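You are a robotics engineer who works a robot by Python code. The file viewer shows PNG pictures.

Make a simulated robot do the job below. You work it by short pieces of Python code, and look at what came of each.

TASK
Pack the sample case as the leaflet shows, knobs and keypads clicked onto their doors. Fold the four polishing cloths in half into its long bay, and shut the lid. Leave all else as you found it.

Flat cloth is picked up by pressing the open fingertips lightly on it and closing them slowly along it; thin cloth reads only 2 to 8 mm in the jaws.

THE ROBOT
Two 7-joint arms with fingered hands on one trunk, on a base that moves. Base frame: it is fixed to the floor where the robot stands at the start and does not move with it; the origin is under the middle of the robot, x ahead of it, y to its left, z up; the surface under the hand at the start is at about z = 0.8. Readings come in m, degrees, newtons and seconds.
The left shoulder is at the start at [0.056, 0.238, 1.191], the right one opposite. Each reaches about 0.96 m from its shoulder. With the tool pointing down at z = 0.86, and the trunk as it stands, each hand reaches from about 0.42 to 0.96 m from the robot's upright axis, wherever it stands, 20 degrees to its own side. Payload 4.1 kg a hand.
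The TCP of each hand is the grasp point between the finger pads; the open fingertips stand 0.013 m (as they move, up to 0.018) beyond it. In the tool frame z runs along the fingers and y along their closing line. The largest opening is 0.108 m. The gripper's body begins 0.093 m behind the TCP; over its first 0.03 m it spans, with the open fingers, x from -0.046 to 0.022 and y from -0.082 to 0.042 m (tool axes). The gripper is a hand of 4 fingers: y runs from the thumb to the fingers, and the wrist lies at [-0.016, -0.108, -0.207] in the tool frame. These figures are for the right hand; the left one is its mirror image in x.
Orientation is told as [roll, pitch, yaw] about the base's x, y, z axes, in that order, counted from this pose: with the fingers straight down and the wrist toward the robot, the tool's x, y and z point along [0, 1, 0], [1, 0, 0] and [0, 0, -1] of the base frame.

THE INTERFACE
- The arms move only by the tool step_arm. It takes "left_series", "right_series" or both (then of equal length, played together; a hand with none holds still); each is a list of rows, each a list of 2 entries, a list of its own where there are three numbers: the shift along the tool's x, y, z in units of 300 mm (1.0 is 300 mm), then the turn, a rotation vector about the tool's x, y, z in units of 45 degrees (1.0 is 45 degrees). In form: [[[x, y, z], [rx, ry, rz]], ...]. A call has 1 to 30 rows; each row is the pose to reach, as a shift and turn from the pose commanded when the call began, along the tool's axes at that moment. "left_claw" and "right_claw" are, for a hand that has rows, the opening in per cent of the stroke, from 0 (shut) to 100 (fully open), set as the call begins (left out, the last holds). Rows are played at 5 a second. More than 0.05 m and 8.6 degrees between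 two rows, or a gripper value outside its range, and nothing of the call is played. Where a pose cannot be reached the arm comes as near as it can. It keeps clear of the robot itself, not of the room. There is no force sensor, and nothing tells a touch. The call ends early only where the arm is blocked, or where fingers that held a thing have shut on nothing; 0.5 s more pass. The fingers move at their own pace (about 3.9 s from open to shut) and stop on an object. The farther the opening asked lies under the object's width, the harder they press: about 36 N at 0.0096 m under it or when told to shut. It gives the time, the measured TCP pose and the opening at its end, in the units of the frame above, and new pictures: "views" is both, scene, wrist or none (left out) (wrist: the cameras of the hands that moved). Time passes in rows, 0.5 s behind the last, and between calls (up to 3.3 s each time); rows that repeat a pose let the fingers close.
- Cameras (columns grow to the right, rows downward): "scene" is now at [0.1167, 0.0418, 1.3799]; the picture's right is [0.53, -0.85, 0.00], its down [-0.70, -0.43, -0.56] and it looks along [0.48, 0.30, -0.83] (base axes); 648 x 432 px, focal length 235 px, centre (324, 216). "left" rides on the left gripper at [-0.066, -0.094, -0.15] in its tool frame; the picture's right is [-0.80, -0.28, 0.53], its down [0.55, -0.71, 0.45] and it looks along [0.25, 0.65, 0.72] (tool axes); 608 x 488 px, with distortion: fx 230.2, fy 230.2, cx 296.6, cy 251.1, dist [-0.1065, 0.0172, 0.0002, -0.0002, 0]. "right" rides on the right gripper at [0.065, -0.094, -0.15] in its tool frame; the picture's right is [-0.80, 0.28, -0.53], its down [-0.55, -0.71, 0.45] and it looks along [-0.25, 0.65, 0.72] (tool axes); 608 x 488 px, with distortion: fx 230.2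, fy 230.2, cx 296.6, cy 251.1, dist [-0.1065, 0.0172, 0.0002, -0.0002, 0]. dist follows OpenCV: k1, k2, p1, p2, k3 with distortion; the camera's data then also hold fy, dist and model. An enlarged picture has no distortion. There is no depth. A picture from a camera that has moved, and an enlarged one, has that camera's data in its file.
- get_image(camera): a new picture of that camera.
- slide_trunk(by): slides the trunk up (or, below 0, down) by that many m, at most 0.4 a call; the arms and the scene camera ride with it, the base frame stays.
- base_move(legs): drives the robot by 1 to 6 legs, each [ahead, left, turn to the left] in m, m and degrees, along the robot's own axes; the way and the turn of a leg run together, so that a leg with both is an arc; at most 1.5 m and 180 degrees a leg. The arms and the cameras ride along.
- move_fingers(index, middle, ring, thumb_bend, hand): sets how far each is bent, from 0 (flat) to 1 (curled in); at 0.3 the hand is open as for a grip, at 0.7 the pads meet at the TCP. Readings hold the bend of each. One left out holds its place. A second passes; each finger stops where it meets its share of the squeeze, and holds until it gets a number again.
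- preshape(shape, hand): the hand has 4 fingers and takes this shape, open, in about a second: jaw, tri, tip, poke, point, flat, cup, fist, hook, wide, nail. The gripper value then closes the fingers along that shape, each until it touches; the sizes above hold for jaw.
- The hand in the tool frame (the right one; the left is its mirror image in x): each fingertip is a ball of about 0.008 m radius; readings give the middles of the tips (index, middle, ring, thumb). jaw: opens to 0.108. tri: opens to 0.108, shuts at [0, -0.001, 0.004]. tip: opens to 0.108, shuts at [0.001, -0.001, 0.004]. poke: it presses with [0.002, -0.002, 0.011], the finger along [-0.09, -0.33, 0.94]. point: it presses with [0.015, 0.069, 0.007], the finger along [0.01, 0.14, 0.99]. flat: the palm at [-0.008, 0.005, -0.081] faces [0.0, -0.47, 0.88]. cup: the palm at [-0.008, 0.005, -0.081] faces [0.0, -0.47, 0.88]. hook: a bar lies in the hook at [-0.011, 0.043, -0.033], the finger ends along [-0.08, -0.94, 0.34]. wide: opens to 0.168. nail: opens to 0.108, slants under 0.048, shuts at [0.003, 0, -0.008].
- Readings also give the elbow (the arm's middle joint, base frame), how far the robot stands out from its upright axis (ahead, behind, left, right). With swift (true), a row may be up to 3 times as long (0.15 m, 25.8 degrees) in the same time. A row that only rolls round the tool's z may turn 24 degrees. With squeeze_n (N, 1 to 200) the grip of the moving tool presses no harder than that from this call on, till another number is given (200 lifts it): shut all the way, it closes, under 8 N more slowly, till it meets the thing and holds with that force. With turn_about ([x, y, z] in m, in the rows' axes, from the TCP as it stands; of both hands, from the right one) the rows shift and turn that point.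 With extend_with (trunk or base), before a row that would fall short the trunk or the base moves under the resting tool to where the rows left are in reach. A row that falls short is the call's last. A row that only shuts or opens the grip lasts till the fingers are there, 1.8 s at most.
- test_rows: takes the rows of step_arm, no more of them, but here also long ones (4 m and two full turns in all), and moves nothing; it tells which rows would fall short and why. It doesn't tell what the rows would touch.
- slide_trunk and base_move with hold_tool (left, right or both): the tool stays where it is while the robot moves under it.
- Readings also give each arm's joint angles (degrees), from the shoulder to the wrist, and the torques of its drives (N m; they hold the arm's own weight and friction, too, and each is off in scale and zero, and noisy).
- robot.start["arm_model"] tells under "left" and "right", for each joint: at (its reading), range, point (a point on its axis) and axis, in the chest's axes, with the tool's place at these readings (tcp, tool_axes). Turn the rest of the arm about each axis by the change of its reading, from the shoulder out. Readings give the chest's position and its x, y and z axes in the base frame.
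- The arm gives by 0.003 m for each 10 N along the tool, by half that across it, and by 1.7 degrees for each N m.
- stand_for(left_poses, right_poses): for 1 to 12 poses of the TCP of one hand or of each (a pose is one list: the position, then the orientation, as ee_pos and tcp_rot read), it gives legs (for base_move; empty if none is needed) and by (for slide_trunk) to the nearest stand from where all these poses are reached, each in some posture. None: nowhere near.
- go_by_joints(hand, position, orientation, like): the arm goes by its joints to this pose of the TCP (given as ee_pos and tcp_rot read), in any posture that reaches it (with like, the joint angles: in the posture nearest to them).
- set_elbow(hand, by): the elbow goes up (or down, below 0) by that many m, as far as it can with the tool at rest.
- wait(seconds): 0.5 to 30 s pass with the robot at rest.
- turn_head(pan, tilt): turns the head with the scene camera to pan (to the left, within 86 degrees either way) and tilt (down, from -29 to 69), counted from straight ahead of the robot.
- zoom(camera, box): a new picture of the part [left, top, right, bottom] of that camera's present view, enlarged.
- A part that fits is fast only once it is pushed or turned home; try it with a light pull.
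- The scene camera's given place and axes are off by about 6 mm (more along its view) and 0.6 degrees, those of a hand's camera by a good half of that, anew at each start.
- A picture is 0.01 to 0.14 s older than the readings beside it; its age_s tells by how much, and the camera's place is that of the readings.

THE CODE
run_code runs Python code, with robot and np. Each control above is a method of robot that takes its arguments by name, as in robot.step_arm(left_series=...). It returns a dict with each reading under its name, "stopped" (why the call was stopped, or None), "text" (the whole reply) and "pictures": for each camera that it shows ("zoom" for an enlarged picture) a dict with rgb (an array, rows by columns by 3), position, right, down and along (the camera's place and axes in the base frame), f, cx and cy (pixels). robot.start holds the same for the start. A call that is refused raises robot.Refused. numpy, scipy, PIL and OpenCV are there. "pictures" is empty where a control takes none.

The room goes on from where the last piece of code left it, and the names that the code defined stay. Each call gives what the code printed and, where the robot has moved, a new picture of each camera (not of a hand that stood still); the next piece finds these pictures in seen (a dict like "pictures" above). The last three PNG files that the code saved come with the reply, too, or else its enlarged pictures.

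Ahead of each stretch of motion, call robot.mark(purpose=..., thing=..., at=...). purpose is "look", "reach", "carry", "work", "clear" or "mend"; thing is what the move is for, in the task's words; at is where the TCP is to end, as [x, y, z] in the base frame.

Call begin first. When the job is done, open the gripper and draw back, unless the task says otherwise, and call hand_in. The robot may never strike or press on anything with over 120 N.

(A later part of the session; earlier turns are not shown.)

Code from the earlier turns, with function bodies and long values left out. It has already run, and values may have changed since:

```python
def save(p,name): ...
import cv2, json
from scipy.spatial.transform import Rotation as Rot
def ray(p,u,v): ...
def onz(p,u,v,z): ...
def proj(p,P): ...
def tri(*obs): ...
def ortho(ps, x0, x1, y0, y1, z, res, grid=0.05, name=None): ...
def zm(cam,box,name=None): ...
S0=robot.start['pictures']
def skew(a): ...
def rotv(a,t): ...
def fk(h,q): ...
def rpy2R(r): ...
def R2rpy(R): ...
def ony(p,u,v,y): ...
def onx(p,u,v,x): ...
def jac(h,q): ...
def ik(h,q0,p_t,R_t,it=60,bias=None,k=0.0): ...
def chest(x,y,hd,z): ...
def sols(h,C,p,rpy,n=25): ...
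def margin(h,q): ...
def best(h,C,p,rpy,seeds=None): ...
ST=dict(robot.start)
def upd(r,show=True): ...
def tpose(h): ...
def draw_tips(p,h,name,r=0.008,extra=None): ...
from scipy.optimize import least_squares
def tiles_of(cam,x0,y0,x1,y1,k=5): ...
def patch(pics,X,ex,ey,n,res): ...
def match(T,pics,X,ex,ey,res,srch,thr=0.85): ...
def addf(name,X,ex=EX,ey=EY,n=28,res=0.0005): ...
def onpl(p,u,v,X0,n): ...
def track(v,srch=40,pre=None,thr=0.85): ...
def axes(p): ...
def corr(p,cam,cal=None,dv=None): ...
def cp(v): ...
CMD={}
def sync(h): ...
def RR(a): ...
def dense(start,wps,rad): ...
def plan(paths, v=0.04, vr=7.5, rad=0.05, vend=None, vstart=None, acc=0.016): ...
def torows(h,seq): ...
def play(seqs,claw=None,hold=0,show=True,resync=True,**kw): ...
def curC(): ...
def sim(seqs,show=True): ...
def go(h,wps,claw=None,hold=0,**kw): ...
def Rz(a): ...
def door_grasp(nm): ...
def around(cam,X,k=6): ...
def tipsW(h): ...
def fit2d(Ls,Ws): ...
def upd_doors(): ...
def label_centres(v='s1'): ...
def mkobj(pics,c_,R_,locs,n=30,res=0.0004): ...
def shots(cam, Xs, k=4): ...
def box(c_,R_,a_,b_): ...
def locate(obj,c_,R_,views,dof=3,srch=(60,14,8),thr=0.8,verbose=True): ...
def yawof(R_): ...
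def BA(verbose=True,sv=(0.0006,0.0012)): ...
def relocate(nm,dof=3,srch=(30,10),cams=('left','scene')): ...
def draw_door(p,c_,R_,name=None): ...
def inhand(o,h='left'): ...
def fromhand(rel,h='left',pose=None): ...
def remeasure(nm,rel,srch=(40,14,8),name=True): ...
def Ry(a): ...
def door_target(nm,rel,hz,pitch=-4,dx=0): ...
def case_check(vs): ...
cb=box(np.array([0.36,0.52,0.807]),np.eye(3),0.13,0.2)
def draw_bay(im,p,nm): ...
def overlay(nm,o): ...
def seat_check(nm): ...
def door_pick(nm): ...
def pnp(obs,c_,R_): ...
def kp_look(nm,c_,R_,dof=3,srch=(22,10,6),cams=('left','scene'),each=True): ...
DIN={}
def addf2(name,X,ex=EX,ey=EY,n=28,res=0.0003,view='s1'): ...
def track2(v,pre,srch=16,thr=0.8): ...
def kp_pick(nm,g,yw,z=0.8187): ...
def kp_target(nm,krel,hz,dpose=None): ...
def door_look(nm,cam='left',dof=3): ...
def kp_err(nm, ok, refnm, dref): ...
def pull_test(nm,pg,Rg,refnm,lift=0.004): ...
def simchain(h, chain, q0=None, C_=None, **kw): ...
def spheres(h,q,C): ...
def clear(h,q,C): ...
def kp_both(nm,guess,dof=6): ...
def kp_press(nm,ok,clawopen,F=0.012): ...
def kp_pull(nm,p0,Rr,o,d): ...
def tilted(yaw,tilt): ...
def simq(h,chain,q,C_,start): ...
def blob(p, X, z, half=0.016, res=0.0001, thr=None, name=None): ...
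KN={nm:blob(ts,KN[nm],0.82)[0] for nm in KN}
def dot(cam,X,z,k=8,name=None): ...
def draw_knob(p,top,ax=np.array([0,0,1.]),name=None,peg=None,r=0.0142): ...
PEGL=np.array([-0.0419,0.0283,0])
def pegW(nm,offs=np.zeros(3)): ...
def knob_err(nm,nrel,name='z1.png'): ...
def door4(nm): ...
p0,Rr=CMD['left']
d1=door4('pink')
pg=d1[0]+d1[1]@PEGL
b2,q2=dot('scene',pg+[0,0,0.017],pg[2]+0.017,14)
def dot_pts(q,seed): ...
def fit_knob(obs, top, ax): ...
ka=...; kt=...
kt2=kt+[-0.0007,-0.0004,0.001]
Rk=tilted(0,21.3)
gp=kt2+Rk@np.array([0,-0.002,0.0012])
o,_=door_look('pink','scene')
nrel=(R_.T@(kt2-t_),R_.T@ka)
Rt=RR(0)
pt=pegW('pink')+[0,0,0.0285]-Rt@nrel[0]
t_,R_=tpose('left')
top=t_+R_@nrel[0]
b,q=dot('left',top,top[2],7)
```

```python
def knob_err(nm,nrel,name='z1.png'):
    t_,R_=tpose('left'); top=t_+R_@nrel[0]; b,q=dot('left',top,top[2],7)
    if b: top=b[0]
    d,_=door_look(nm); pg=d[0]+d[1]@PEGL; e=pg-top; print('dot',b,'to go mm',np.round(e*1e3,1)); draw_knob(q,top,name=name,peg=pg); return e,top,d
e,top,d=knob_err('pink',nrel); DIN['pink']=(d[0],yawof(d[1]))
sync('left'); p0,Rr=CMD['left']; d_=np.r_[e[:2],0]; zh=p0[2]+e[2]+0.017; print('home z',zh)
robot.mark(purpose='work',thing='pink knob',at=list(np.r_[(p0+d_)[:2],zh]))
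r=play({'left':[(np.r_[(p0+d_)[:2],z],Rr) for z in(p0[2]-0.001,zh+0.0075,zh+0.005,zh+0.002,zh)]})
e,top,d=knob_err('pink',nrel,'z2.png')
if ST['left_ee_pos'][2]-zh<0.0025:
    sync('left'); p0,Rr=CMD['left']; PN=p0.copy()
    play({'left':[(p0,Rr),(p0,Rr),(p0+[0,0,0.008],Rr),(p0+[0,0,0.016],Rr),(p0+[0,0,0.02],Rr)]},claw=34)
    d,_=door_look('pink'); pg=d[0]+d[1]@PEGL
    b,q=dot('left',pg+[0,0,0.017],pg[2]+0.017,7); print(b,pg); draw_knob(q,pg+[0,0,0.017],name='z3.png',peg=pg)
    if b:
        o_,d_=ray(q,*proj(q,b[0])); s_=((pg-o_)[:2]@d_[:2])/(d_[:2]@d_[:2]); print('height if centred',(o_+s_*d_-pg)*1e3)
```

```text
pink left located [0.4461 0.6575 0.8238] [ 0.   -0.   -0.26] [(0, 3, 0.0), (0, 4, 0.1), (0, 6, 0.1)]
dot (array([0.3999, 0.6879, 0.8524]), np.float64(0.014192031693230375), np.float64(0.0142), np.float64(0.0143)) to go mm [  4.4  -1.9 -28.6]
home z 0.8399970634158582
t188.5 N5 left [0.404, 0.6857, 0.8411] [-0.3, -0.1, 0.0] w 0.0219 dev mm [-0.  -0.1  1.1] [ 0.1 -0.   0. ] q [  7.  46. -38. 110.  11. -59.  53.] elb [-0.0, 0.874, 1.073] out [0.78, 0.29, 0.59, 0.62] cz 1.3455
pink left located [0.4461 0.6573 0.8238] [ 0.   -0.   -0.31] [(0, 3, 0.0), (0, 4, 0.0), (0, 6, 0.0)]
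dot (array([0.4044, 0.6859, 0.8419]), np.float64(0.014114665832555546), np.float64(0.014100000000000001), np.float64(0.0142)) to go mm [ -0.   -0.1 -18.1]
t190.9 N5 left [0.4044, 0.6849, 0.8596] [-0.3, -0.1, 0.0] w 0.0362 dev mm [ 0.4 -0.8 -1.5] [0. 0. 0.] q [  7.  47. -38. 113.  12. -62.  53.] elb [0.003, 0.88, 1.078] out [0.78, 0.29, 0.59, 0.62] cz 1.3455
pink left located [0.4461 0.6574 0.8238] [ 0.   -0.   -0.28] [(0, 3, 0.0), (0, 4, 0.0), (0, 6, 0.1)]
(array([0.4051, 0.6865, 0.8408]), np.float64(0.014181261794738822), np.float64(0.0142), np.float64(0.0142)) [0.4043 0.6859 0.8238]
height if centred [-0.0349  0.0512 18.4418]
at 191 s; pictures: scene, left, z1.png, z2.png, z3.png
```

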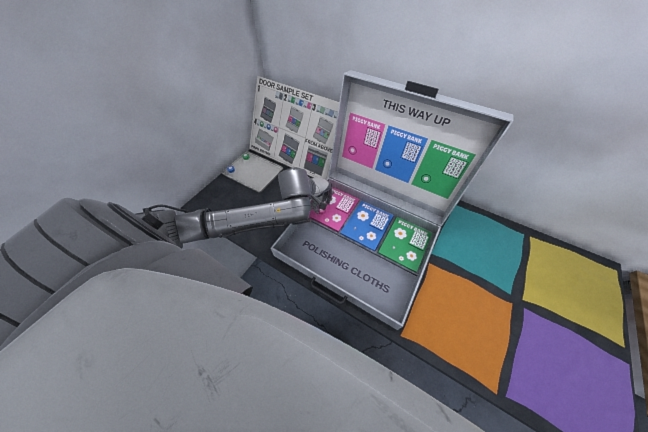

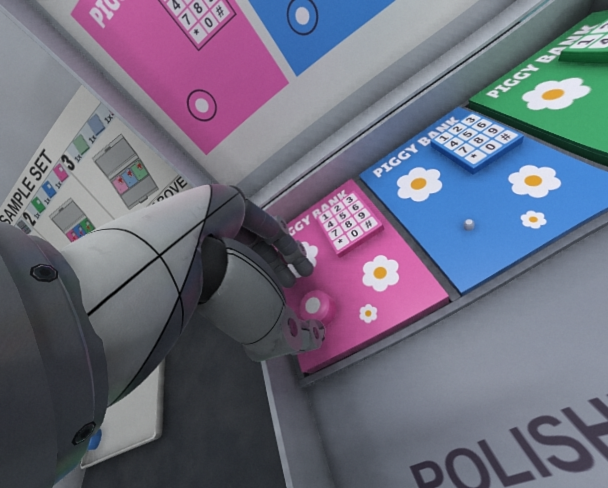

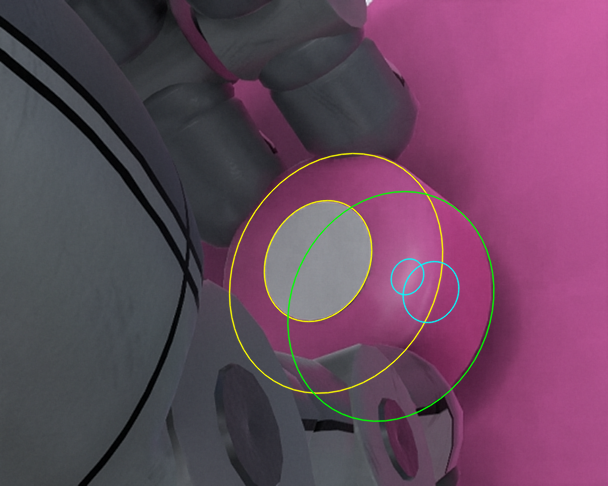

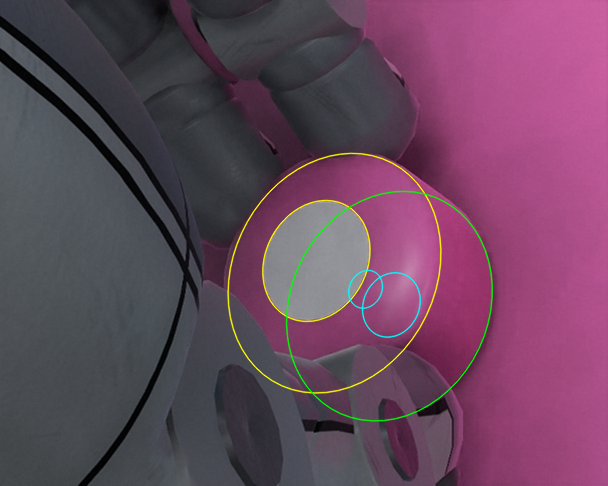

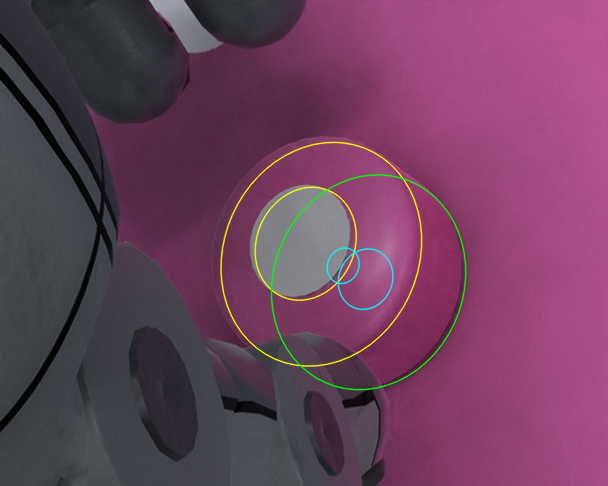

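```python
def knob_height(nm,name='z3.png'):
    d,_=door_look(nm); pg=d[0]+d[1]@PEGL
    b,q=dot('left',pg+[0,0,0.017],pg[2]+0.017,7); draw_knob(q,pg+[0,0,0.017],name=name,peg=pg)
    if not b: print('no dot'); return None,pg
    o_,d_=ray(q,*proj(q,b[0])); s_=((pg-o_)[:2]@d_[:2])/(d_[:2]@d_[:2]); h_=(o_+s_*d_-pg); print('knob top over the door mm',np.round(h_*1e3,2),'dot',round(b[1]*1e3,2)); return h_,pg
def knob_press(nm,pg,Rr,off,F=0.0115,clawopen=34):
    sync('left'); pc=np.r_[pg[:2]+off,0.8595]
    play({'left':[(pc,Rr)]*5+[(np.r_[pc[:2],z],Rr) for z in np.linspace(0.8565,0.853-F,7)]},claw=3,squeeze_n=20,hold=1); print(ST['left_fingertips'])
    play({'left':[(np.r_[pc[:2],0.849],Rr),(np.r_[pc[:2],0.857],Rr)]+[(pc+[0,0,0.0005],Rr)]*4},claw=clawopen)
    return knob_height(nm)
h_,pg=knob_press('pink',pg,CMD['left'][1],np.array([-0.001,0]))
```

```text
t194.0 N13 left [0.4043, 0.6855, 0.8512] [-0.4, -0.6, 0.0] w 0.0039 dev mm [ 1.  -0.4  9.7] [-0.1 -0.5 -0. ] q [  7.  47. -38. 112.  11. -60.  53.] elb [-0.0, 0.876, 1.075] out [0.78, 0.29, 0.59, 0.62] cz 1.3456
[[-0.0087, 0.0053, 0.0033], [0.0083, 0.0035, 0.0011], [0.0268, -0.0057, -0.0685], [-0.0025, -0.0034, 0.001]]
t195.3 N6 left [0.4032, 0.6864, 0.8605] [-0.3, -0.1, 0.0] w 0.0385 dev mm [-0.1  0.5  0.5] [0. 0. 0.] q [  7.  48. -37. 114.  12. -62.  53.] elb [0.001, 0.88, 1.079] out [0.78, 0.29, 0.59, 0.62] cz 1.3455
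pink left located [0.446  0.6573 0.8238] [ 0.   -0.   -0.27] [(0, 3, 0.0), (0, 4, 0.0), (0, 6, 0.0)]
knob top over the door mm [ 0.13 -0.2  18.13] dot 14.14
at 195 s; pictures: scene, z3.png
```

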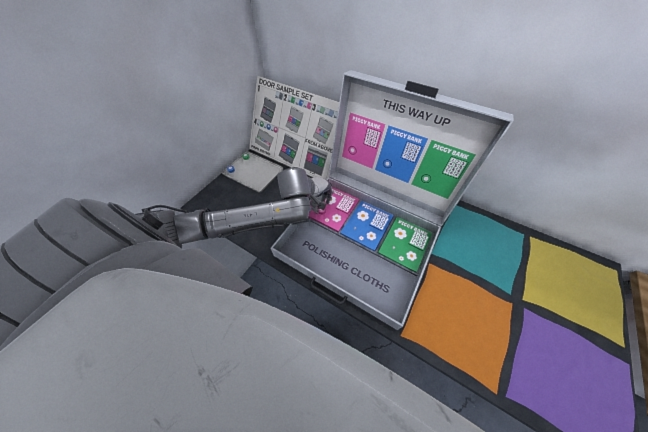

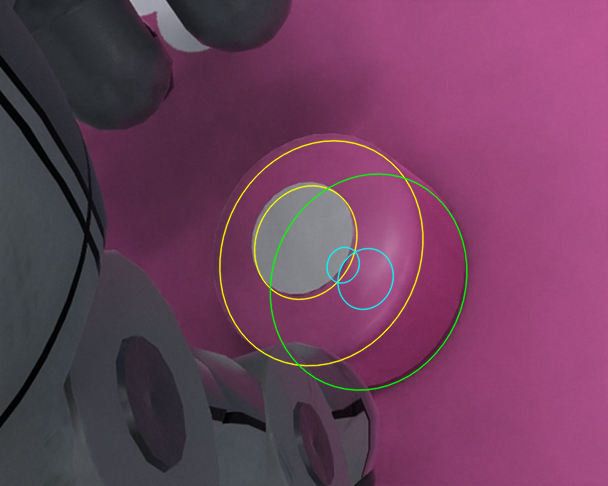

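```python
def knob_pull(nm,pg,Rr,off,zg=0.8405,lift=0.005):
    sync('left'); pc=np.r_[pg[:2]+off,zg]; d0=door4(nm)
    go('left',[(pc,Rr)],v=0.01); play({'left':[CMD['left']]},claw=10,squeeze_n=10)
    go('left',[(pc+[0,0,lift],Rr)],v=0.003); print(ST['left_fingertips'])
    d1=door4(nm); rise=((d1[0]+d1[1]@PEGL)-(d0[0]+d0[1]@PEGL))[2]; print('door at the peg rose mm',round(rise*1e3,1))
    p1=corr(zm('left',[270,230,450,390]),'left'); draw_door(p1,*d0,'z1.png')
    go('left',[(pc,Rr)],v=0.004); return rise
rise=knob_pull('pink',pg,CMD['left'][1],np.array([-0.0006,0]))
```

```text
located [0.4453 0.6573 0.8246] [-0.02  0.19 -0.26] [(0, 3, 0.2), (0, 4, 0.3), (0, 6, 0.2), (1, 3, 0.2), (1, 4, 0.2), (1, 6, 0.2)]
t196.3 N3 left [0.4031, 0.6861, 0.8397] [-0.3, 0.0, 0.0] w 0.0386 dev mm [-0.5  0.3 -0.8] [ 0.   0.1 -0. ] q [  6.  46. -38. 110.  11. -59.  52.] elb [-0.002, 0.872, 1.07] out [0.78, 0.29, 0.58, 0.62] cz 1.3455
t197.6 N1 left [0.4029, 0.6861, 0.8398] [-0.3, 0.0, 0.0] w 0.0254 dev mm [-0.7  0.3 -0.7] [ 0.   0.1 -0. ] q [  6.  46. -38. 110.  11. -59.  52.] elb [-0.002, 0.872, 1.07] out [0.78, 0.29, 0.58, 0.62] cz 1.3455
t198.5 N2 left [0.4034, 0.6862, 0.845] [-0.2, -0.1, 0.0] w 0.0234 dev mm [-0.2  0.4 -0.5] [ 0.1 -0.   0. ] q [  7.  47. -38. 111.  11. -60.  53.] elb [0.001, 0.877, 1.075] out [0.78, 0.29, 0.59, 0.62] cz 1.3448
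[[-0.0104, 0.0193, 0.0036], [0.009, 0.0188, 0.0041], [0.0272, -0.0042, -0.0713], [0.0005, -0.0188, 0.0029]]
located [0.4454 0.6574 0.8247] [-0.56 -0.03 -0.3 ] [(0, 3, 0.3), (0, 4, 0.5), (0, 6, 0.3), (1, 3, 0.4), (1, 4, 0.2), (1, 5, 0.0), (1, 6, 0.3)]
door at the peg rose mm -0.4
t199.4 N2 left [0.4031, 0.6862, 0.8397] [-0.3, 0.0, 0.0] w 0.0229 dev mm [-0.5  0.4 -0.8] [-0.   0.1 -0. ] q [  7.  46. -38. 111.  11. -59.  53.] elb [0.0, 0.875, 1.073] out [0.78, 0.29, 0.59, 0.62] cz 1.3448
at 199 s; pictures: scene, left, z1.png
```

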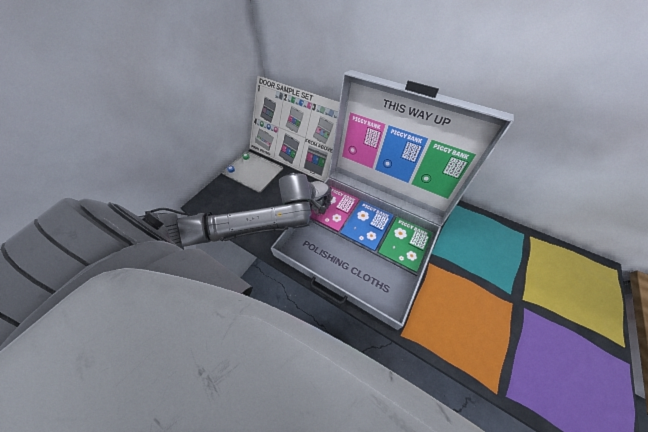

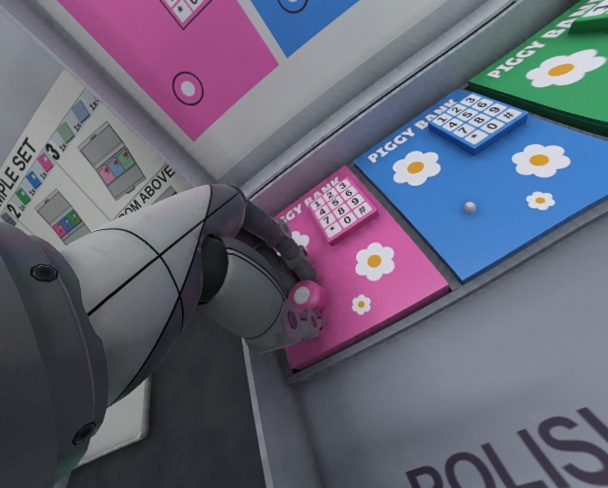

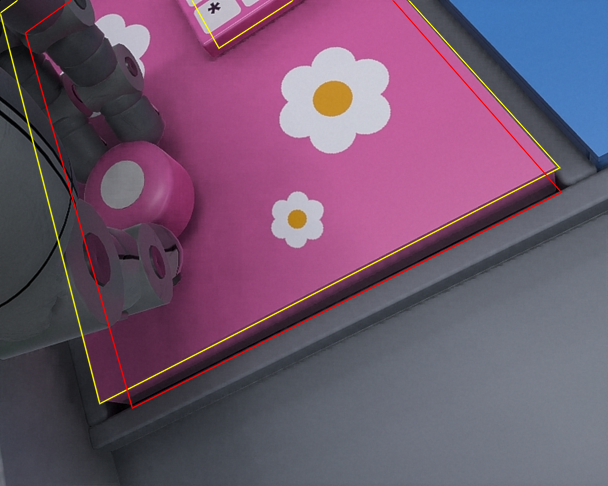

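```python
p0,Rr=CMD['left']; pc=p0+[0.0004,-0.0003,0]
robot.mark(purpose='mend',thing='pink knob',at=list(pc))
r=play({'left':[(pc+[0,0,z],Rr) for z in(0.005,0.0105,0.0105,0.007,0.0035,0.0005)]})
sync('left'); p0,Rr=CMD['left']
play({'left':[(p0,Rr),(p0,Rr),(p0+[0,0,0.008],Rr),(p0+[0,0,0.016],Rr),(p0+[0,0,0.021],Rr)]},claw=34)
h_,pg=knob_height('pink','z2.png')
if h_ is not None and np.abs(h_[:2]).max()<0.001 and h_[2]<0.02:
    robot.mark(purpose='work',thing='pink knob',at=list(np.r_[pg[:2],0.85]))
    sync('left'); pc=np.r_[pg[:2]+[-0.001,0],0.8595]
    play({'left':[(pc,Rr)]*5+[(np.r_[pc[:2],z],Rr) for z in np.linspace(0.8565,0.8355,9)]},claw=3,squeeze_n=20,hold=2); print(ST['left_fingertips'],ST['left_joint torques'])
    d,_=door_look('pink'); pg=d[0]+d[1]@PEGL; b,q=dot('left',pg+[0,0,0.017],pg[2]+0.017,7); draw_knob(q,pg+[0,0,0.017],name='z3.png',peg=pg)
```

```text
t201.1 N6 left [0.4033, 0.6861, 0.8407] [-0.3, 0.0, 0.0] w 0.0242 dev mm [-0.7  0.6 -0.3] [-0.   0.1 -0. ] q [  7.  46. -38. 111.  11. -59.  53.] elb [0.0, 0.875, 1.073] out [0.78, 0.29, 0.59, 0.62] cz 1.3448
t203.4 N5 left [0.4039, 0.6858, 0.8613] [-0.3, -0.1, 0.0] w 0.0385 dev mm [ 0.6 -0.3 -0.4] [ 0.  -0.1  0. ] q [  8.  48. -38. 114.  12. -62.  53.] elb [0.003, 0.881, 1.08] out [0.78, 0.29, 0.59, 0.62] cz 1.3448
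pink left located [0.4459 0.6572 0.8238] [-0.    0.   -0.26] [(0, 3, 0.0), (0, 4, 0.0), (0, 6, 0.0)]
knob top over the door mm [ 0.05 -0.08 18.4 ] dot 14.14
t207.1 N16 left [0.4051, 0.6841, 0.85] [-0.5, -0.8, -0.1] w 0.0052 dev mm [ 1.9 -1.6 14.5] [-0.2 -0.8 -0.1] q [  7.  46. -38. 111.  11. -59.  53.] elb [0.001, 0.875, 1.073] out [0.78, 0.29, 0.58, 0.62] cz 1.345
[[-0.0084, 0.0042, 0.0025], [0.0098, 0.003, 0.0015], [0.0284, -0.0053, -0.0712], [-0.0021, -0.0049, 0.0005]] [-0.95, 9.04, -2.62, -1.17, 2.02, -1.22, -0.14]
pink left located [0.4459 0.6572 0.8238] [-0.   -0.   -0.34] [(0, 3, 0.0), (0, 4, 0.0), (0, 6, 0.0)]
at 207 s; pictures: scene, left, z2.png, z3.png
```

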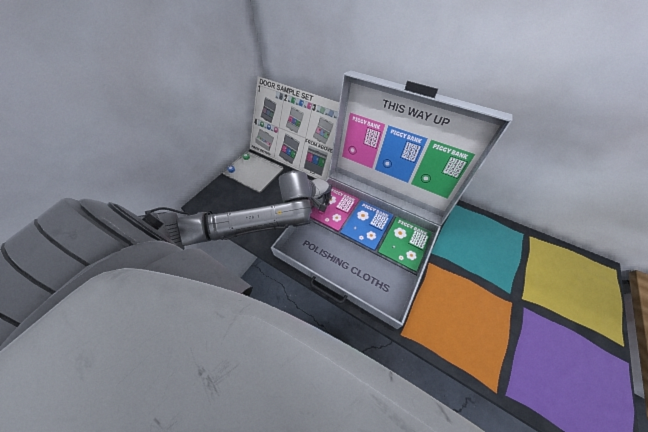

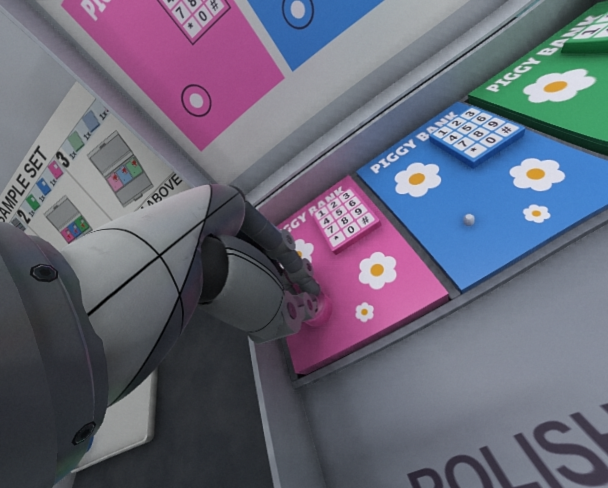

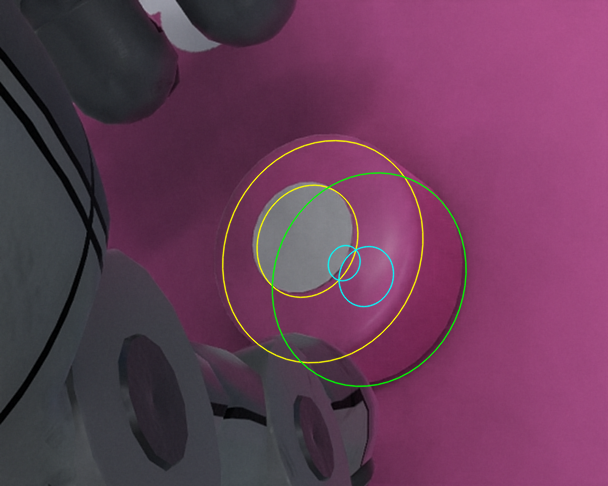

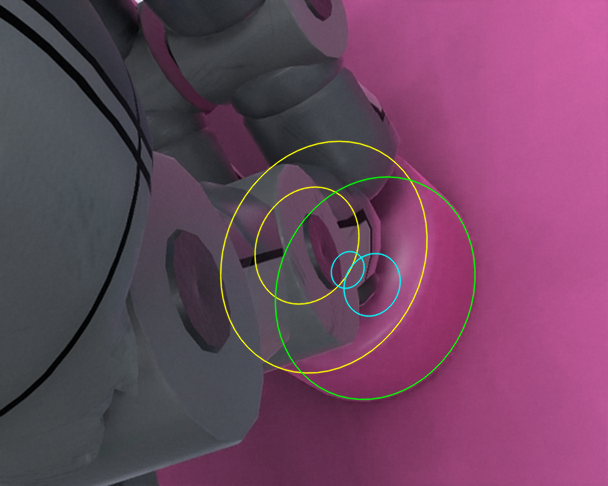

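```python
Rr=CMD['left'][1]
play({'left':[(np.r_[pc[:2],0.844],Rr),(np.r_[pc[:2],0.853],Rr)]+[(pc+[0,0,0.0005],Rr)]*4},claw=34)
h_,pg=knob_height('pink','z2.png')
if h_ is not None and h_[2]<0.0176: rise=knob_pull('pink',pg,Rr,np.array([-0.0006,0]),zg=0.8395)
```

```text
t208.5 N6 left [0.4036, 0.686, 0.8604] [-0.3, -0.1, 0.0] w 0.0378 dev mm [0.4 0.3 0.4] [ 0.  -0.1  0. ] q [  7.  48. -37. 114.  12. -62.  53.] elb [0.002, 0.88, 1.078] out [0.78, 0.29, 0.59, 0.62] cz 1.3448
pink left located [0.4461 0.6572 0.8238] [ 0.   -0.   -0.26] [(0, 3, 0.0), (0, 4, 0.0), (0, 6, 0.1)]
knob top over the door mm [-0.08  0.12 16.58] dot 14.07
located [0.4454 0.6572 0.8246] [-0.08  0.15 -0.25] [(0, 3, 0.2), (0, 4, 0.3), (0, 6, 0.2), (1, 3, 0.3), (1, 4, 0.2), (1, 6, 0.2)]
t209.4 N3 left [0.4031, 0.6848, 0.8396] [-0.3, 0.0, 0.0] w 0.0377 dev mm [-0.6 -0.9  0.1] [0. 0. 0.] q [  7.  46. -38. 111.  11. -59.  52.] elb [-0.002, 0.872, 1.07] out [0.78, 0.29, 0.58, 0.62] cz 1.3448
t210.7 N1 left [0.4032, 0.685, 0.8396] [-0.3, -0.1, 0.0] w 0.023 dev mm [-0.5 -0.7  0.1] [ 0.  -0.1  0. ] q [  7.  46. -38. 111.  11. -59.  52.] elb [-0.002, 0.872, 1.07] out [0.78, 0.29, 0.58, 0.62] cz 1.3448
t211.7 N2 left [0.4034, 0.6859, 0.8441] [-0.3, 0.0, 0.0] w 0.0229 dev mm [-0.3  0.2 -0.4] [-0.  0.  0.] q [  7.  46. -38. 111.  11. -60.  52.] elb [-0.001, 0.8739, 1.072] out [0.78, 0.29, 0.59, 0.62] cz 1.3448
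[[-0.0092, 0.0162, 0.0042], [0.0091, 0.0177, 0.004], [0.0275, -0.0038, -0.0708], [0.001, -0.0206, 0.0029]]
located [0.4448 0.6585 0.8275] [ 1.71  0.87 -0.68] [(0, 3, 0.2), (0, 4, 0.3), (0, 6, 0.2), (1, 3, 0.2), (1, 4, 0.1), (1, 6, 0.2)]
door at the peg rose mm 4.4
t212.6 N2 left [0.4027, 0.6854, 0.8397] [-0.3, -0.1, 0.0] w 0.0227 dev mm [-1.  -0.3  0.2] [-0.  -0.1 -0. ] q [  6.  46. -38. 111.  11. -59.  52.] elb [-0.002, 0.872, 1.07] out [0.78, 0.29, 0.58, 0.62] cz 1.3448
at 213 s; pictures: scene, left, z2.png, z1.png
```

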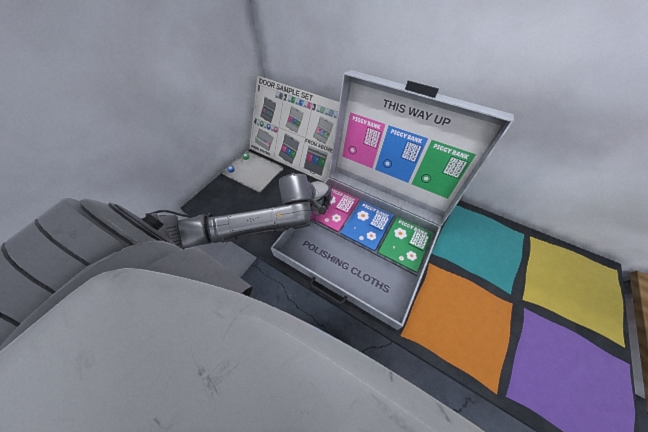

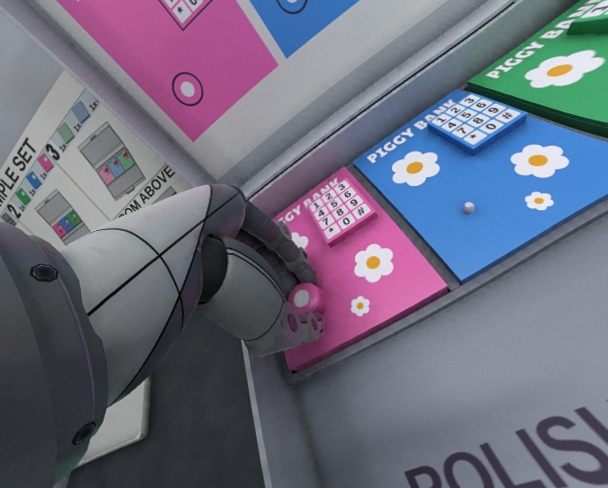

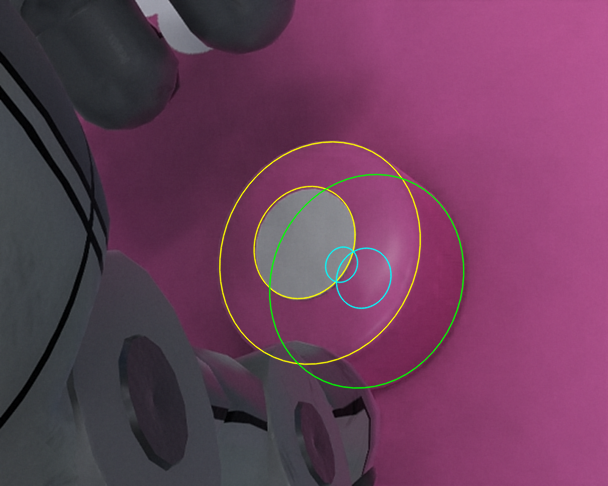

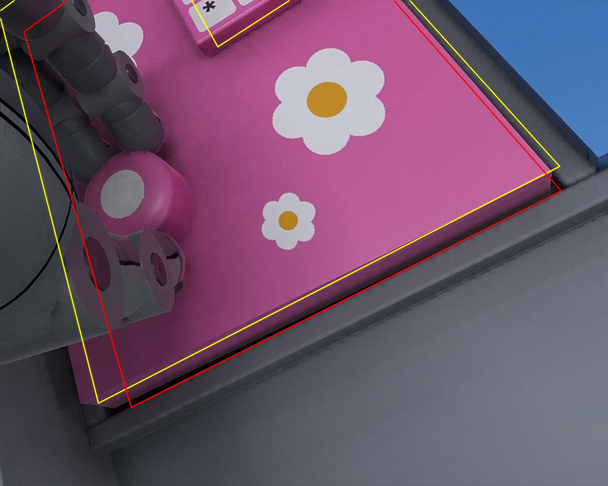

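```python
sync('left'); p0,Rr=CMD['left']
robot.mark(purpose='reach',thing='blue knob',at=[KN['blue'][0],KN['blue'][1],0.818])
s1_=plan({'left':[(p0+[0,0,0.03],Rr,0.02),([0.40,0.73,0.90],tilted(4,4))]},vstart=0.004,rad=0.02); s1_['left']=[(p0,Rr)]*2+s1_['left']
r=play(s1_,claw=40)
r=upd(robot.preshape(shape='tip',hand='left'),False); print(ST['left_fingertips'],ST['left_gripper_width'])
ts=corr(around('scene',np.array([0.44,1.06,0.82]),9),'scene'); save(ts,'z1.png')
for nm in('blue','green'): b=blob(ts,KN[nm],0.82); print(nm,b)
TB=tilted(20,22); TG_=tilted(30,22); TP=tilted(0,22); sync('left')
kb,kg=KN['blue'],KN['green']
chain=[[([kb[0],kb[1]-0.02,0.885],TB),([kb[0],kb[1],0.818],TB)],[([kb[0],kb[1]-0.04,0.897],TB),([0.40,0.55,0.895],TP),([0.40,0.547,0.84],TP)],[([0.40,0.547,0.86],0)],[([0.40,0.6,0.897],0),([kg[0],kg[1]-0.02,0.885],TG_),([kg[0],kg[1],0.818],TG_)],[([kg[0],kg[1]-0.04,0.897],TG_),([0.40,0.41,0.895],TP),([0.40,0.404,0.84],TP)]]
simchain('left',chain)
for X,T_ in((kb,TB),(kg,TG_)): print(robot.test_rows(left_series=torows('left',[(X+[0,-0.02,0.065],T_),(X+[0,0,-0.002],T_)]))['text'])
print('wall',onz(corr(S0['left'],'left'),310,408,0.0))
```

```text
t215.5 N7 left [0.4008, 0.7306, 0.8998] [4.1, 0.2, 4.1] w 0.0429 dev mm [ 0.8  0.6 -0.2] [0.1 0.2 0.1] q [  7.  53. -34. 118.  14. -68.  54.] elb [0.002, 0.904, 1.104] out [0.78, 0.29, 0.62, 0.62] cz 1.3448
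[[-0.0013, 0.0588, 0.004], [0.0106, -0.0041, -0.0477], [0.0268, -0.0078, -0.0601], [0.0069, -0.0608, 0.0022]] 0.1037
blue (array([0.4019, 1.1418, 0.82  ]), np.float64(0.013853812795522339), np.float64(0.013900000000000001), np.float64(0.013900000000000001))
green (array([0.4956, 1.1408, 0.82  ]), np.float64(0.014538148590038453), np.float64(0.0146), np.float64(0.014700000000000001))
N 14 q [ 13.  58. -32.  59.  24. -34.  36.] wall/lid/z/body [0.039 0.166 0.025 0.25 ] margin 27 err 0.0
N 19 q [ 20.  27. -58. 104. -11. -90.  57.] wall/lid/z/body [0.045 0.154 0.038 0.133] margin 19 err 0.0003
N 5 q [ 14.  34. -48. 113.   1. -75.  59.] wall/lid/z/body [0.325 0.155 0.051 0.135] margin 26 err 0.0
N 19 q [ 43.  46. -79.  18.  59. -25.  38.] wall/lid/z/body [0.043 0.133 0.025 0.158] margin 16 err 0.0003
N 23 q [ 36.  16. -75.  93.  -2. -99.  73.] wall/lid/z/body [0.049 0.105 0.037 0.131] margin 10 err 0.0002
every row is in reach
left fingertips at the last pose, as now bent (base frame): [[0.457, 1.163, 0.814], [0.401, 1.132, 0.866], [0.393, 1.141, 0.884], [0.342, 1.128, 0.819]]
every row is in reach
left fingertips at the last pose, as now bent (base frame): [[0.546, 1.17, 0.814], [0.496, 1.131, 0.866], [0.487, 1.139, 0.884], [0.439, 1.116, 0.819]]
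wall [0.2356 1.1814 0.    ]
at 216 s; pictures: scene, left, z1.png
```

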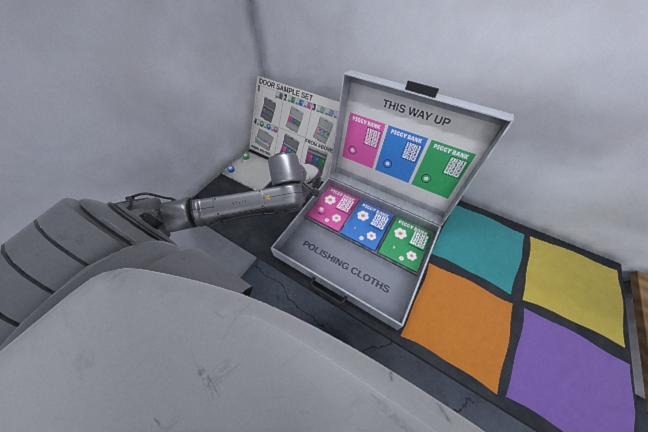

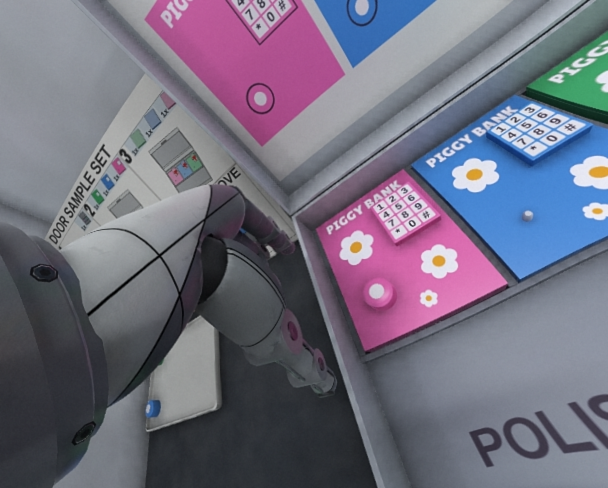

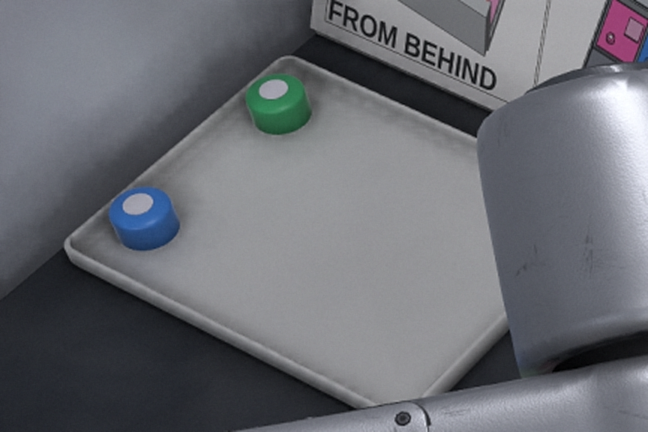

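```python
TB=tilted(20,24); sync('left'); gp=kb+[0,0,-0.002]+TB@np.array([-0.001,0,0]); pre=gp-TB[:,2]*0.028
sq=plan({'left':[(pre-TB[:,2]*0.045,TB),(pre,TB,0.02)]},rad=0.03,v=0.035); sim(sq)
r=play(sq,claw=34); print(ST['left_fingertips'],tipsW('left'))
b,q=dot('left',kb,0.82,5); print(b); draw_tips(q,'left','z1.png')
p3=corr(around('scene',kb+[0,0,0.04],6),'scene'); draw_tips(p3,'left','z3.png')
```

```text
sim left N 15 q end [ 11.  61. -31.  66.  21. -40.  39.] clear wall/lid/z/body [0.054 0.166 0.049 0.25 ] margin 27 err 0.0
every row is in reach
left fingertips at the last pose, as now bent (base frame): [[0.461, 1.151, 0.839], [0.405, 1.119, 0.891], [0.398, 1.128, 0.909], [0.346, 1.116, 0.844]]
t220.6 N15 left [0.4055, 1.1303, 0.8434] [24.2, 0.1, 20.0] w 0.0354 dev mm [-0.2 -0.1  0.2] [ 0.2  0.2 -0. ] q [ 11.  61. -30.  68.  20. -41.  39.] elb [0.017, 0.936, 1.154] out [0.78, 0.29, 0.8, 0.62] cz 1.3443
[[0.001, 0.026, 0.004], [0.0097, -0.0045, -0.0507], [0.0268, -0.0078, -0.0601], [0.0022, -0.0273, 0.0031]] [[0.4291 1.1416 0.8401]
 [0.4054 1.1176 0.8936]
 [0.3983 1.1275 0.9092]
 [0.3787 1.124  0.8415]]
(array([0.4026, 1.1406, 0.82  ]), np.float64(0.014059984769393649), np.float64(0.0142), np.float64(0.013900000000000001))
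at 221 s; pictures: scene, left, z1.png, z3.png
```

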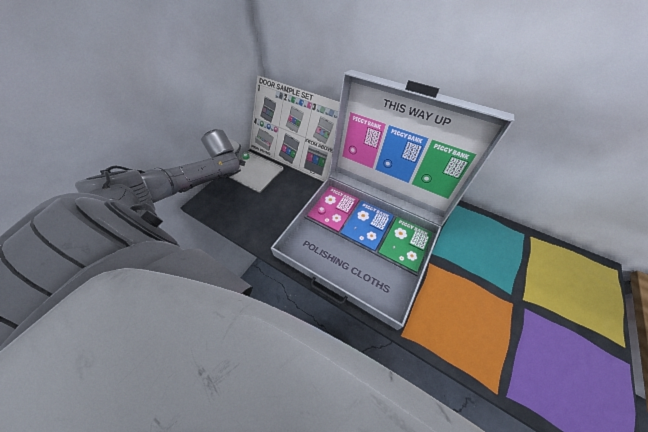

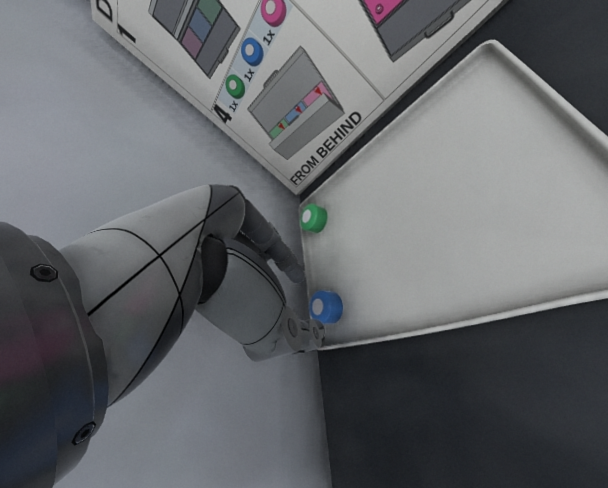

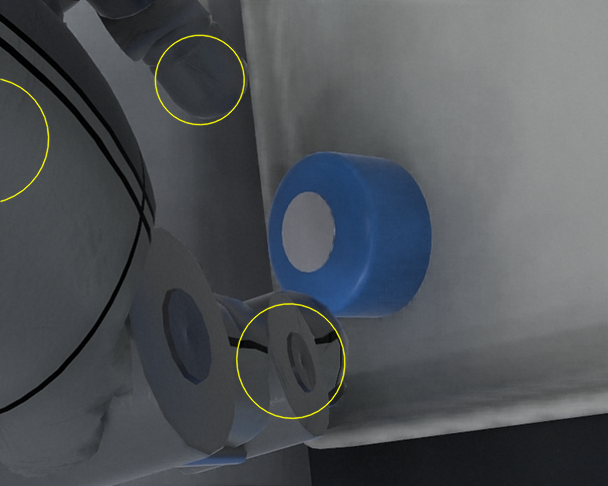

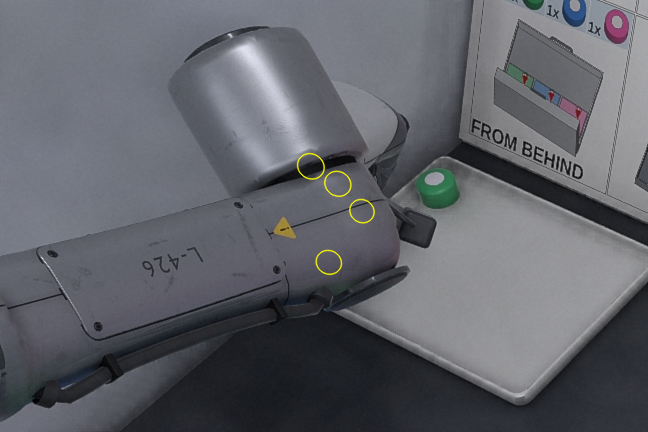

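```python
def knob_pick(nm,kpos,T_):
    gp=np.r_[kpos[:2],0.8138]-T_@np.array([0.0012,0,0.0035]); sync('left')
    go('left',[(gp-T_[:,2]*0.012,T_),(gp,T_,0.006)],v=0.011,rad=0.003)
    if np.linalg.norm(np.array(ST['left_ee_pos'])-gp)>0.0025: print('not there'); return None
    r=play({'left':[CMD['left']]},claw=10,squeeze_n=10); print(ST['left_fingertips'])
    if r['stopped']: return None
    t_,R_=tpose('left'); nrel=(R_.T@(np.r_[kpos[:2],0.82]-t_),R_.T@[0,0,1.])
    robot.mark(purpose='carry',thing=nm+' knob',at=list(pegW(nm)+[0,0,0.015]))
    go('left',[(gp+[0,-0.008,0.028],T_)],v=0.012,vend=0.008); print(ST['left_fingertips'])
    t_,R_=tpose('left'); top=t_+R_@nrel[0]; b,q=dot('left',top,top[2],7); print(b,top); draw_knob(q,b[0] if b else top,R_@nrel[1],name='z1.png')
    return nrel,b,q
o,_=door_look('blue','scene'); DIN['blue']=(o[0],yawof(o[1]))
nrel,b,q=knob_pick('blue',b[0],TB)
```

```text
blue scene located [0.4425 0.5191 0.8238] [ 0.    0.   -0.48] [(0, 0, 0.0), (0, 1, 0.0), (0, 2, 0.1), (0, 3, 0.0), (0, 4, 0.0), (0, 5, 0.0), (0, 6, 0.0)]
t221.9 N4 left [0.4036, 1.1376, 0.817] [23.7, 0.0, 20.0] w 0.0357 dev mm [ 0.2 -0.6  0.5] [-0.3 -0.1  0. ] q [ 12.  58. -31.  61.  20. -36.  38.] elb [0.026, 0.924, 1.139] out [0.78, 0.29, 0.81, 0.62] cz 1.3444
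t223.2 N1 left [0.404, 1.1371, 0.8169] [23.7, -0.1, 20.0] w 0.0233 dev mm [ 0.6 -1.1  0.4] [-0.2 -0.2 -0. ] q [ 12.  58. -31.  61.  20. -36.  38.] elb [0.026, 0.924, 1.139] out [0.78, 0.29, 0.8, 0.62] cz 1.3444
[[0.0003, 0.0198, 0.0035], [0.0091, -0.0039, -0.0584], [0.0267, -0.0069, -0.066], [0.0014, -0.0187, 0.0029]]
t224.3 N3 left [0.4036, 1.1306, 0.844] [23.7, 0.0, 20.1] w 0.024 dev mm [ 0.2  0.4 -0.5] [-0.3 -0.1  0.1] q [ 11.  61. -31.  68.  21. -40.  40.] elb [0.015, 0.937, 1.158] out [0.78, 0.29, 0.8, 0.62] cz 1.3456
[[-0.0002, 0.0202, 0.0052], [0.0096, -0.0025, -0.0617], [0.0278, -0.0056, -0.0692], [0.001, -0.0203, 0.0034]]
(array([0.4159, 1.1277, 0.8471]), np.float64(0.0001595769121605731), np.float64(0.0002), np.float64(0.0002)) [0.4022 1.1341 0.8471]
at 224 s; pictures: scene, left, z1.png
```

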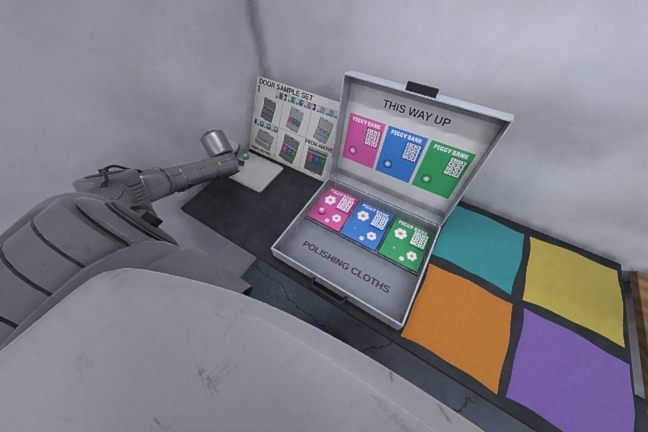

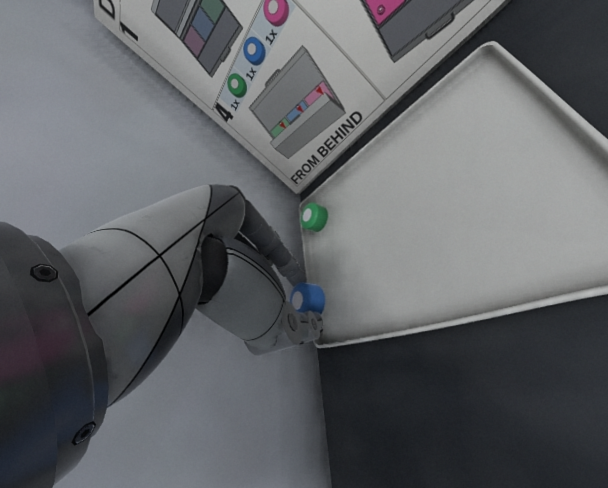

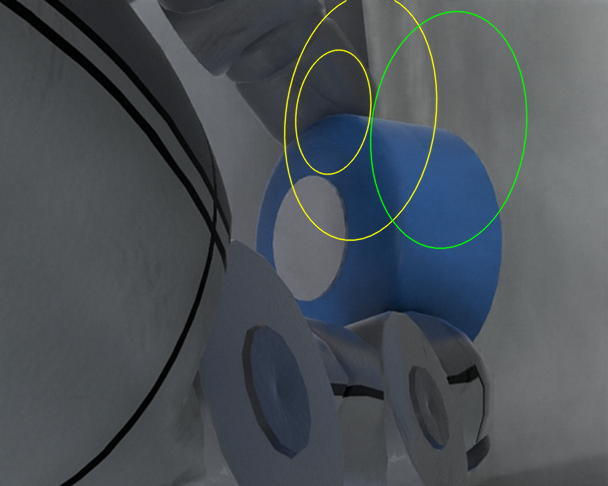

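```python
from scipy.ndimage import map_coordinates
def knob_fit(q,top,ax,fix_z=True,name=None,peg=None,bottom=True):
    im=cv2.GaussianBlur(np.asarray(q['rgb']).astype(np.float32),(0,0),1.2); S=(im.max(2)-im.min(2))/(im.max(2)+1)
    top0=top.copy()
    for it in range(3):
        a_=np.cross(ax,[1,0,0]); a_/=np.linalg.norm(a_); b2_=np.cross(ax,a_); w_=[0.0035,0.0015,0.001][it]; P1_=[];P2_=[]
        for th in np.linspace(0,2*np.pi,60,endpoint=False):
            u=a_*np.cos(th)+b2_*np.sin(th); rr=np.linspace(0.0071-w_,0.0071+w_,60); uv=proj(q,top+rr[:,None]*u); s=map_coordinates(S,[uv[:,1],uv[:,0]],order=1)
            if s[:6].mean()<0.25 and s[-6:].mean()>0.42: i=np.argmax(s>0.5*(s[:6].mean()+s[-6:].mean())); P1_.append(0.5*(uv[i]+uv[i-1]))
            v=q['position']-top; v-=ax*(v@ax); v/=np.linalg.norm(v)
            if bottom and u@v>0.25:
                rr=np.linspace(0.0142-w_*1.3,0.0142+w_*1.3,60); uv=proj(q,top-0.0167*ax+rr[:,None]*u); s=map_coordinates(S,[uv[:,1],uv[:,0]],order=1)
                if s[:6].mean()>0.42 and s[-6:].mean()<0.25: i=np.argmax(s<0.5*(s[:6].mean()+s[-6:].mean())); P2_.append(0.5*(uv[i]+uv[i-1]))
        D1=np.array([ray(q,*p)[1] for p in P1_]); D2=np.array([ray(q,*p)[1] for p in P2_]).reshape(-1,3); o=q['position']; t0,a0=top,ax
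        def un(x): a=a0+np.r_[x[3:],0]; return t0+x[:3],a/np.linalg.norm(a)
        def f(x):
            t_,a=un(x); out=[[(t_[2]-top0[2])/(0.0002 if fix_z else 0.002)],x[3:]/(0.1 if len(D2) else 0.002)]
            for D,dz,r_ in((D1,0,0.00706),(D2,-0.0167,0.0143)):
                if len(D): c_=t_+a*dz; X=o+D*(((c_-o)@a)/(D@a))[:,None]; out.append((np.linalg.norm(X-c_,axis=1)-r_)/0.0002)
            return np.concatenate(out)
        top,ax=un(least_squares(f,np.zeros(5),x_scale=[.001]*3+[.02]*2,loss='soft_l1').x)
    print('knob top',top,'axis',ax,'tilt',round(np.degrees(np.arccos(ax[2])),1),'pts',len(P1_),len(P2_))
    if name: draw_knob(q,top,ax,name,peg)
    return top,ax
t_,R_=tpose('left'); top,ax=knob_fit(q,t_+R_@nrel[0],R_@nrel[1],name='z1.png')
```

```text
knob top [0.4031 1.1347 0.8467] axis [ 0.0001 -0.0074  1.    ] tilt 0.4 pts 50 20
at 224 s; pictures: z1.png
```

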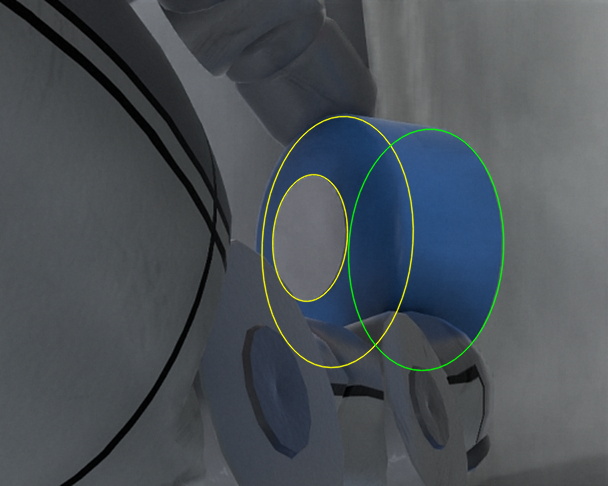

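```python
def knob_carry(nm,top,ax,dyaw):
    t_,R_=tpose('left'); nrel=(R_.T@(top-t_),R_.T@ax); fix=Rot.align_vectors([[0,0,1.]],[ax])[0].as_matrix(); Rt=Rz(dyaw)@fix@R_
    pt=pegW(nm)+[0,0,0.029]-Rt@nrel[0]; sync('left'); p0,Rr=CMD['left']
    sq=plan({'left':[([p0[0]-0.003,p0[1]-0.05,0.897],Rr),([pt[0],pt[1]+0.01,0.895],Rt),(pt,Rt,0.02)]},rad=0.035); sim(sq); play(sq); return nrel
def knob_err2(nm,nrel,name='z1.png'):
    t_,R_=tpose('left'); top=t_+R_@nrel[0]; _,q=dot('left',top,top[2],7); d,_=door_look(nm)
    if d is None: d=(DIN[nm][0],Rz(DIN[nm][1]))
    pg=d[0]+d[1]@PEGL; top,ax=knob_fit(q,top,R_@nrel[1],name=name,peg=pg,bottom=False); e=pg-(top-0.0167*ax); print('to go mm',np.round(e*1e3,1),'peg',pg,pegW(nm)); return e,top,ax
nrel=knob_carry('blue',top,ax,-20)
e,top,ax=knob_err2('blue',nrel)
b2,q2=dot('scene',top,top[2],14); print(b2); draw_knob(q2,top,ax,name='z2.png',peg=pegW('blue'))
```

```text
sim left N 19 q end [ 21.  27. -59. 104. -11. -93.  56.] clear wall/lid/z/body [0.063 0.156 0.057 0.133] margin 18 err 0.0002
every row is in reach
left fingertips at the last pose, as now bent (base frame): [[0.418, 0.545, 0.844], [0.395, 0.527, 0.909], [0.393, 0.541, 0.923], [0.378, 0.545, 0.846]]
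t229.1 N19 left [0.3986, 0.5429, 0.8491] [23.5, 0.1, 0.0] w 0.0242 dev mm [-1.2 -0.8 -1.1] [ 0.2 -0.  -0.1] q [ 21.  26. -59. 105. -12. -93.  55.] elb [0.09, 0.748, 1.022] out [0.78, 0.29, 0.45, 0.62] cz 1.3454
blue left located [0.4426 0.5187 0.8238] [-0.    0.   -0.49] [(0, 1, 0.3), (0, 2, 2.1), (0, 3, 0.1), (0, 4, 0.2), (0, 5, 0.2), (0, 6, 0.2)]
knob top [0.3997 0.5476 0.8518] axis [-0.0006 -0.0045  1.    ] tilt 0.3 pts 49 0
to go mm [  1.3  -0.3 -11.2] peg [0.401  0.5474 0.8238] [0.4008 0.5478 0.8238]
(array([0.4065, 0.5541, 0.8518]), np.float64(0.00022567583341910253), np.float64(0.0002), np.float64(0.00030000000000000003))
at 229 s; pictures: scene, left, z1.png, z2.png
```

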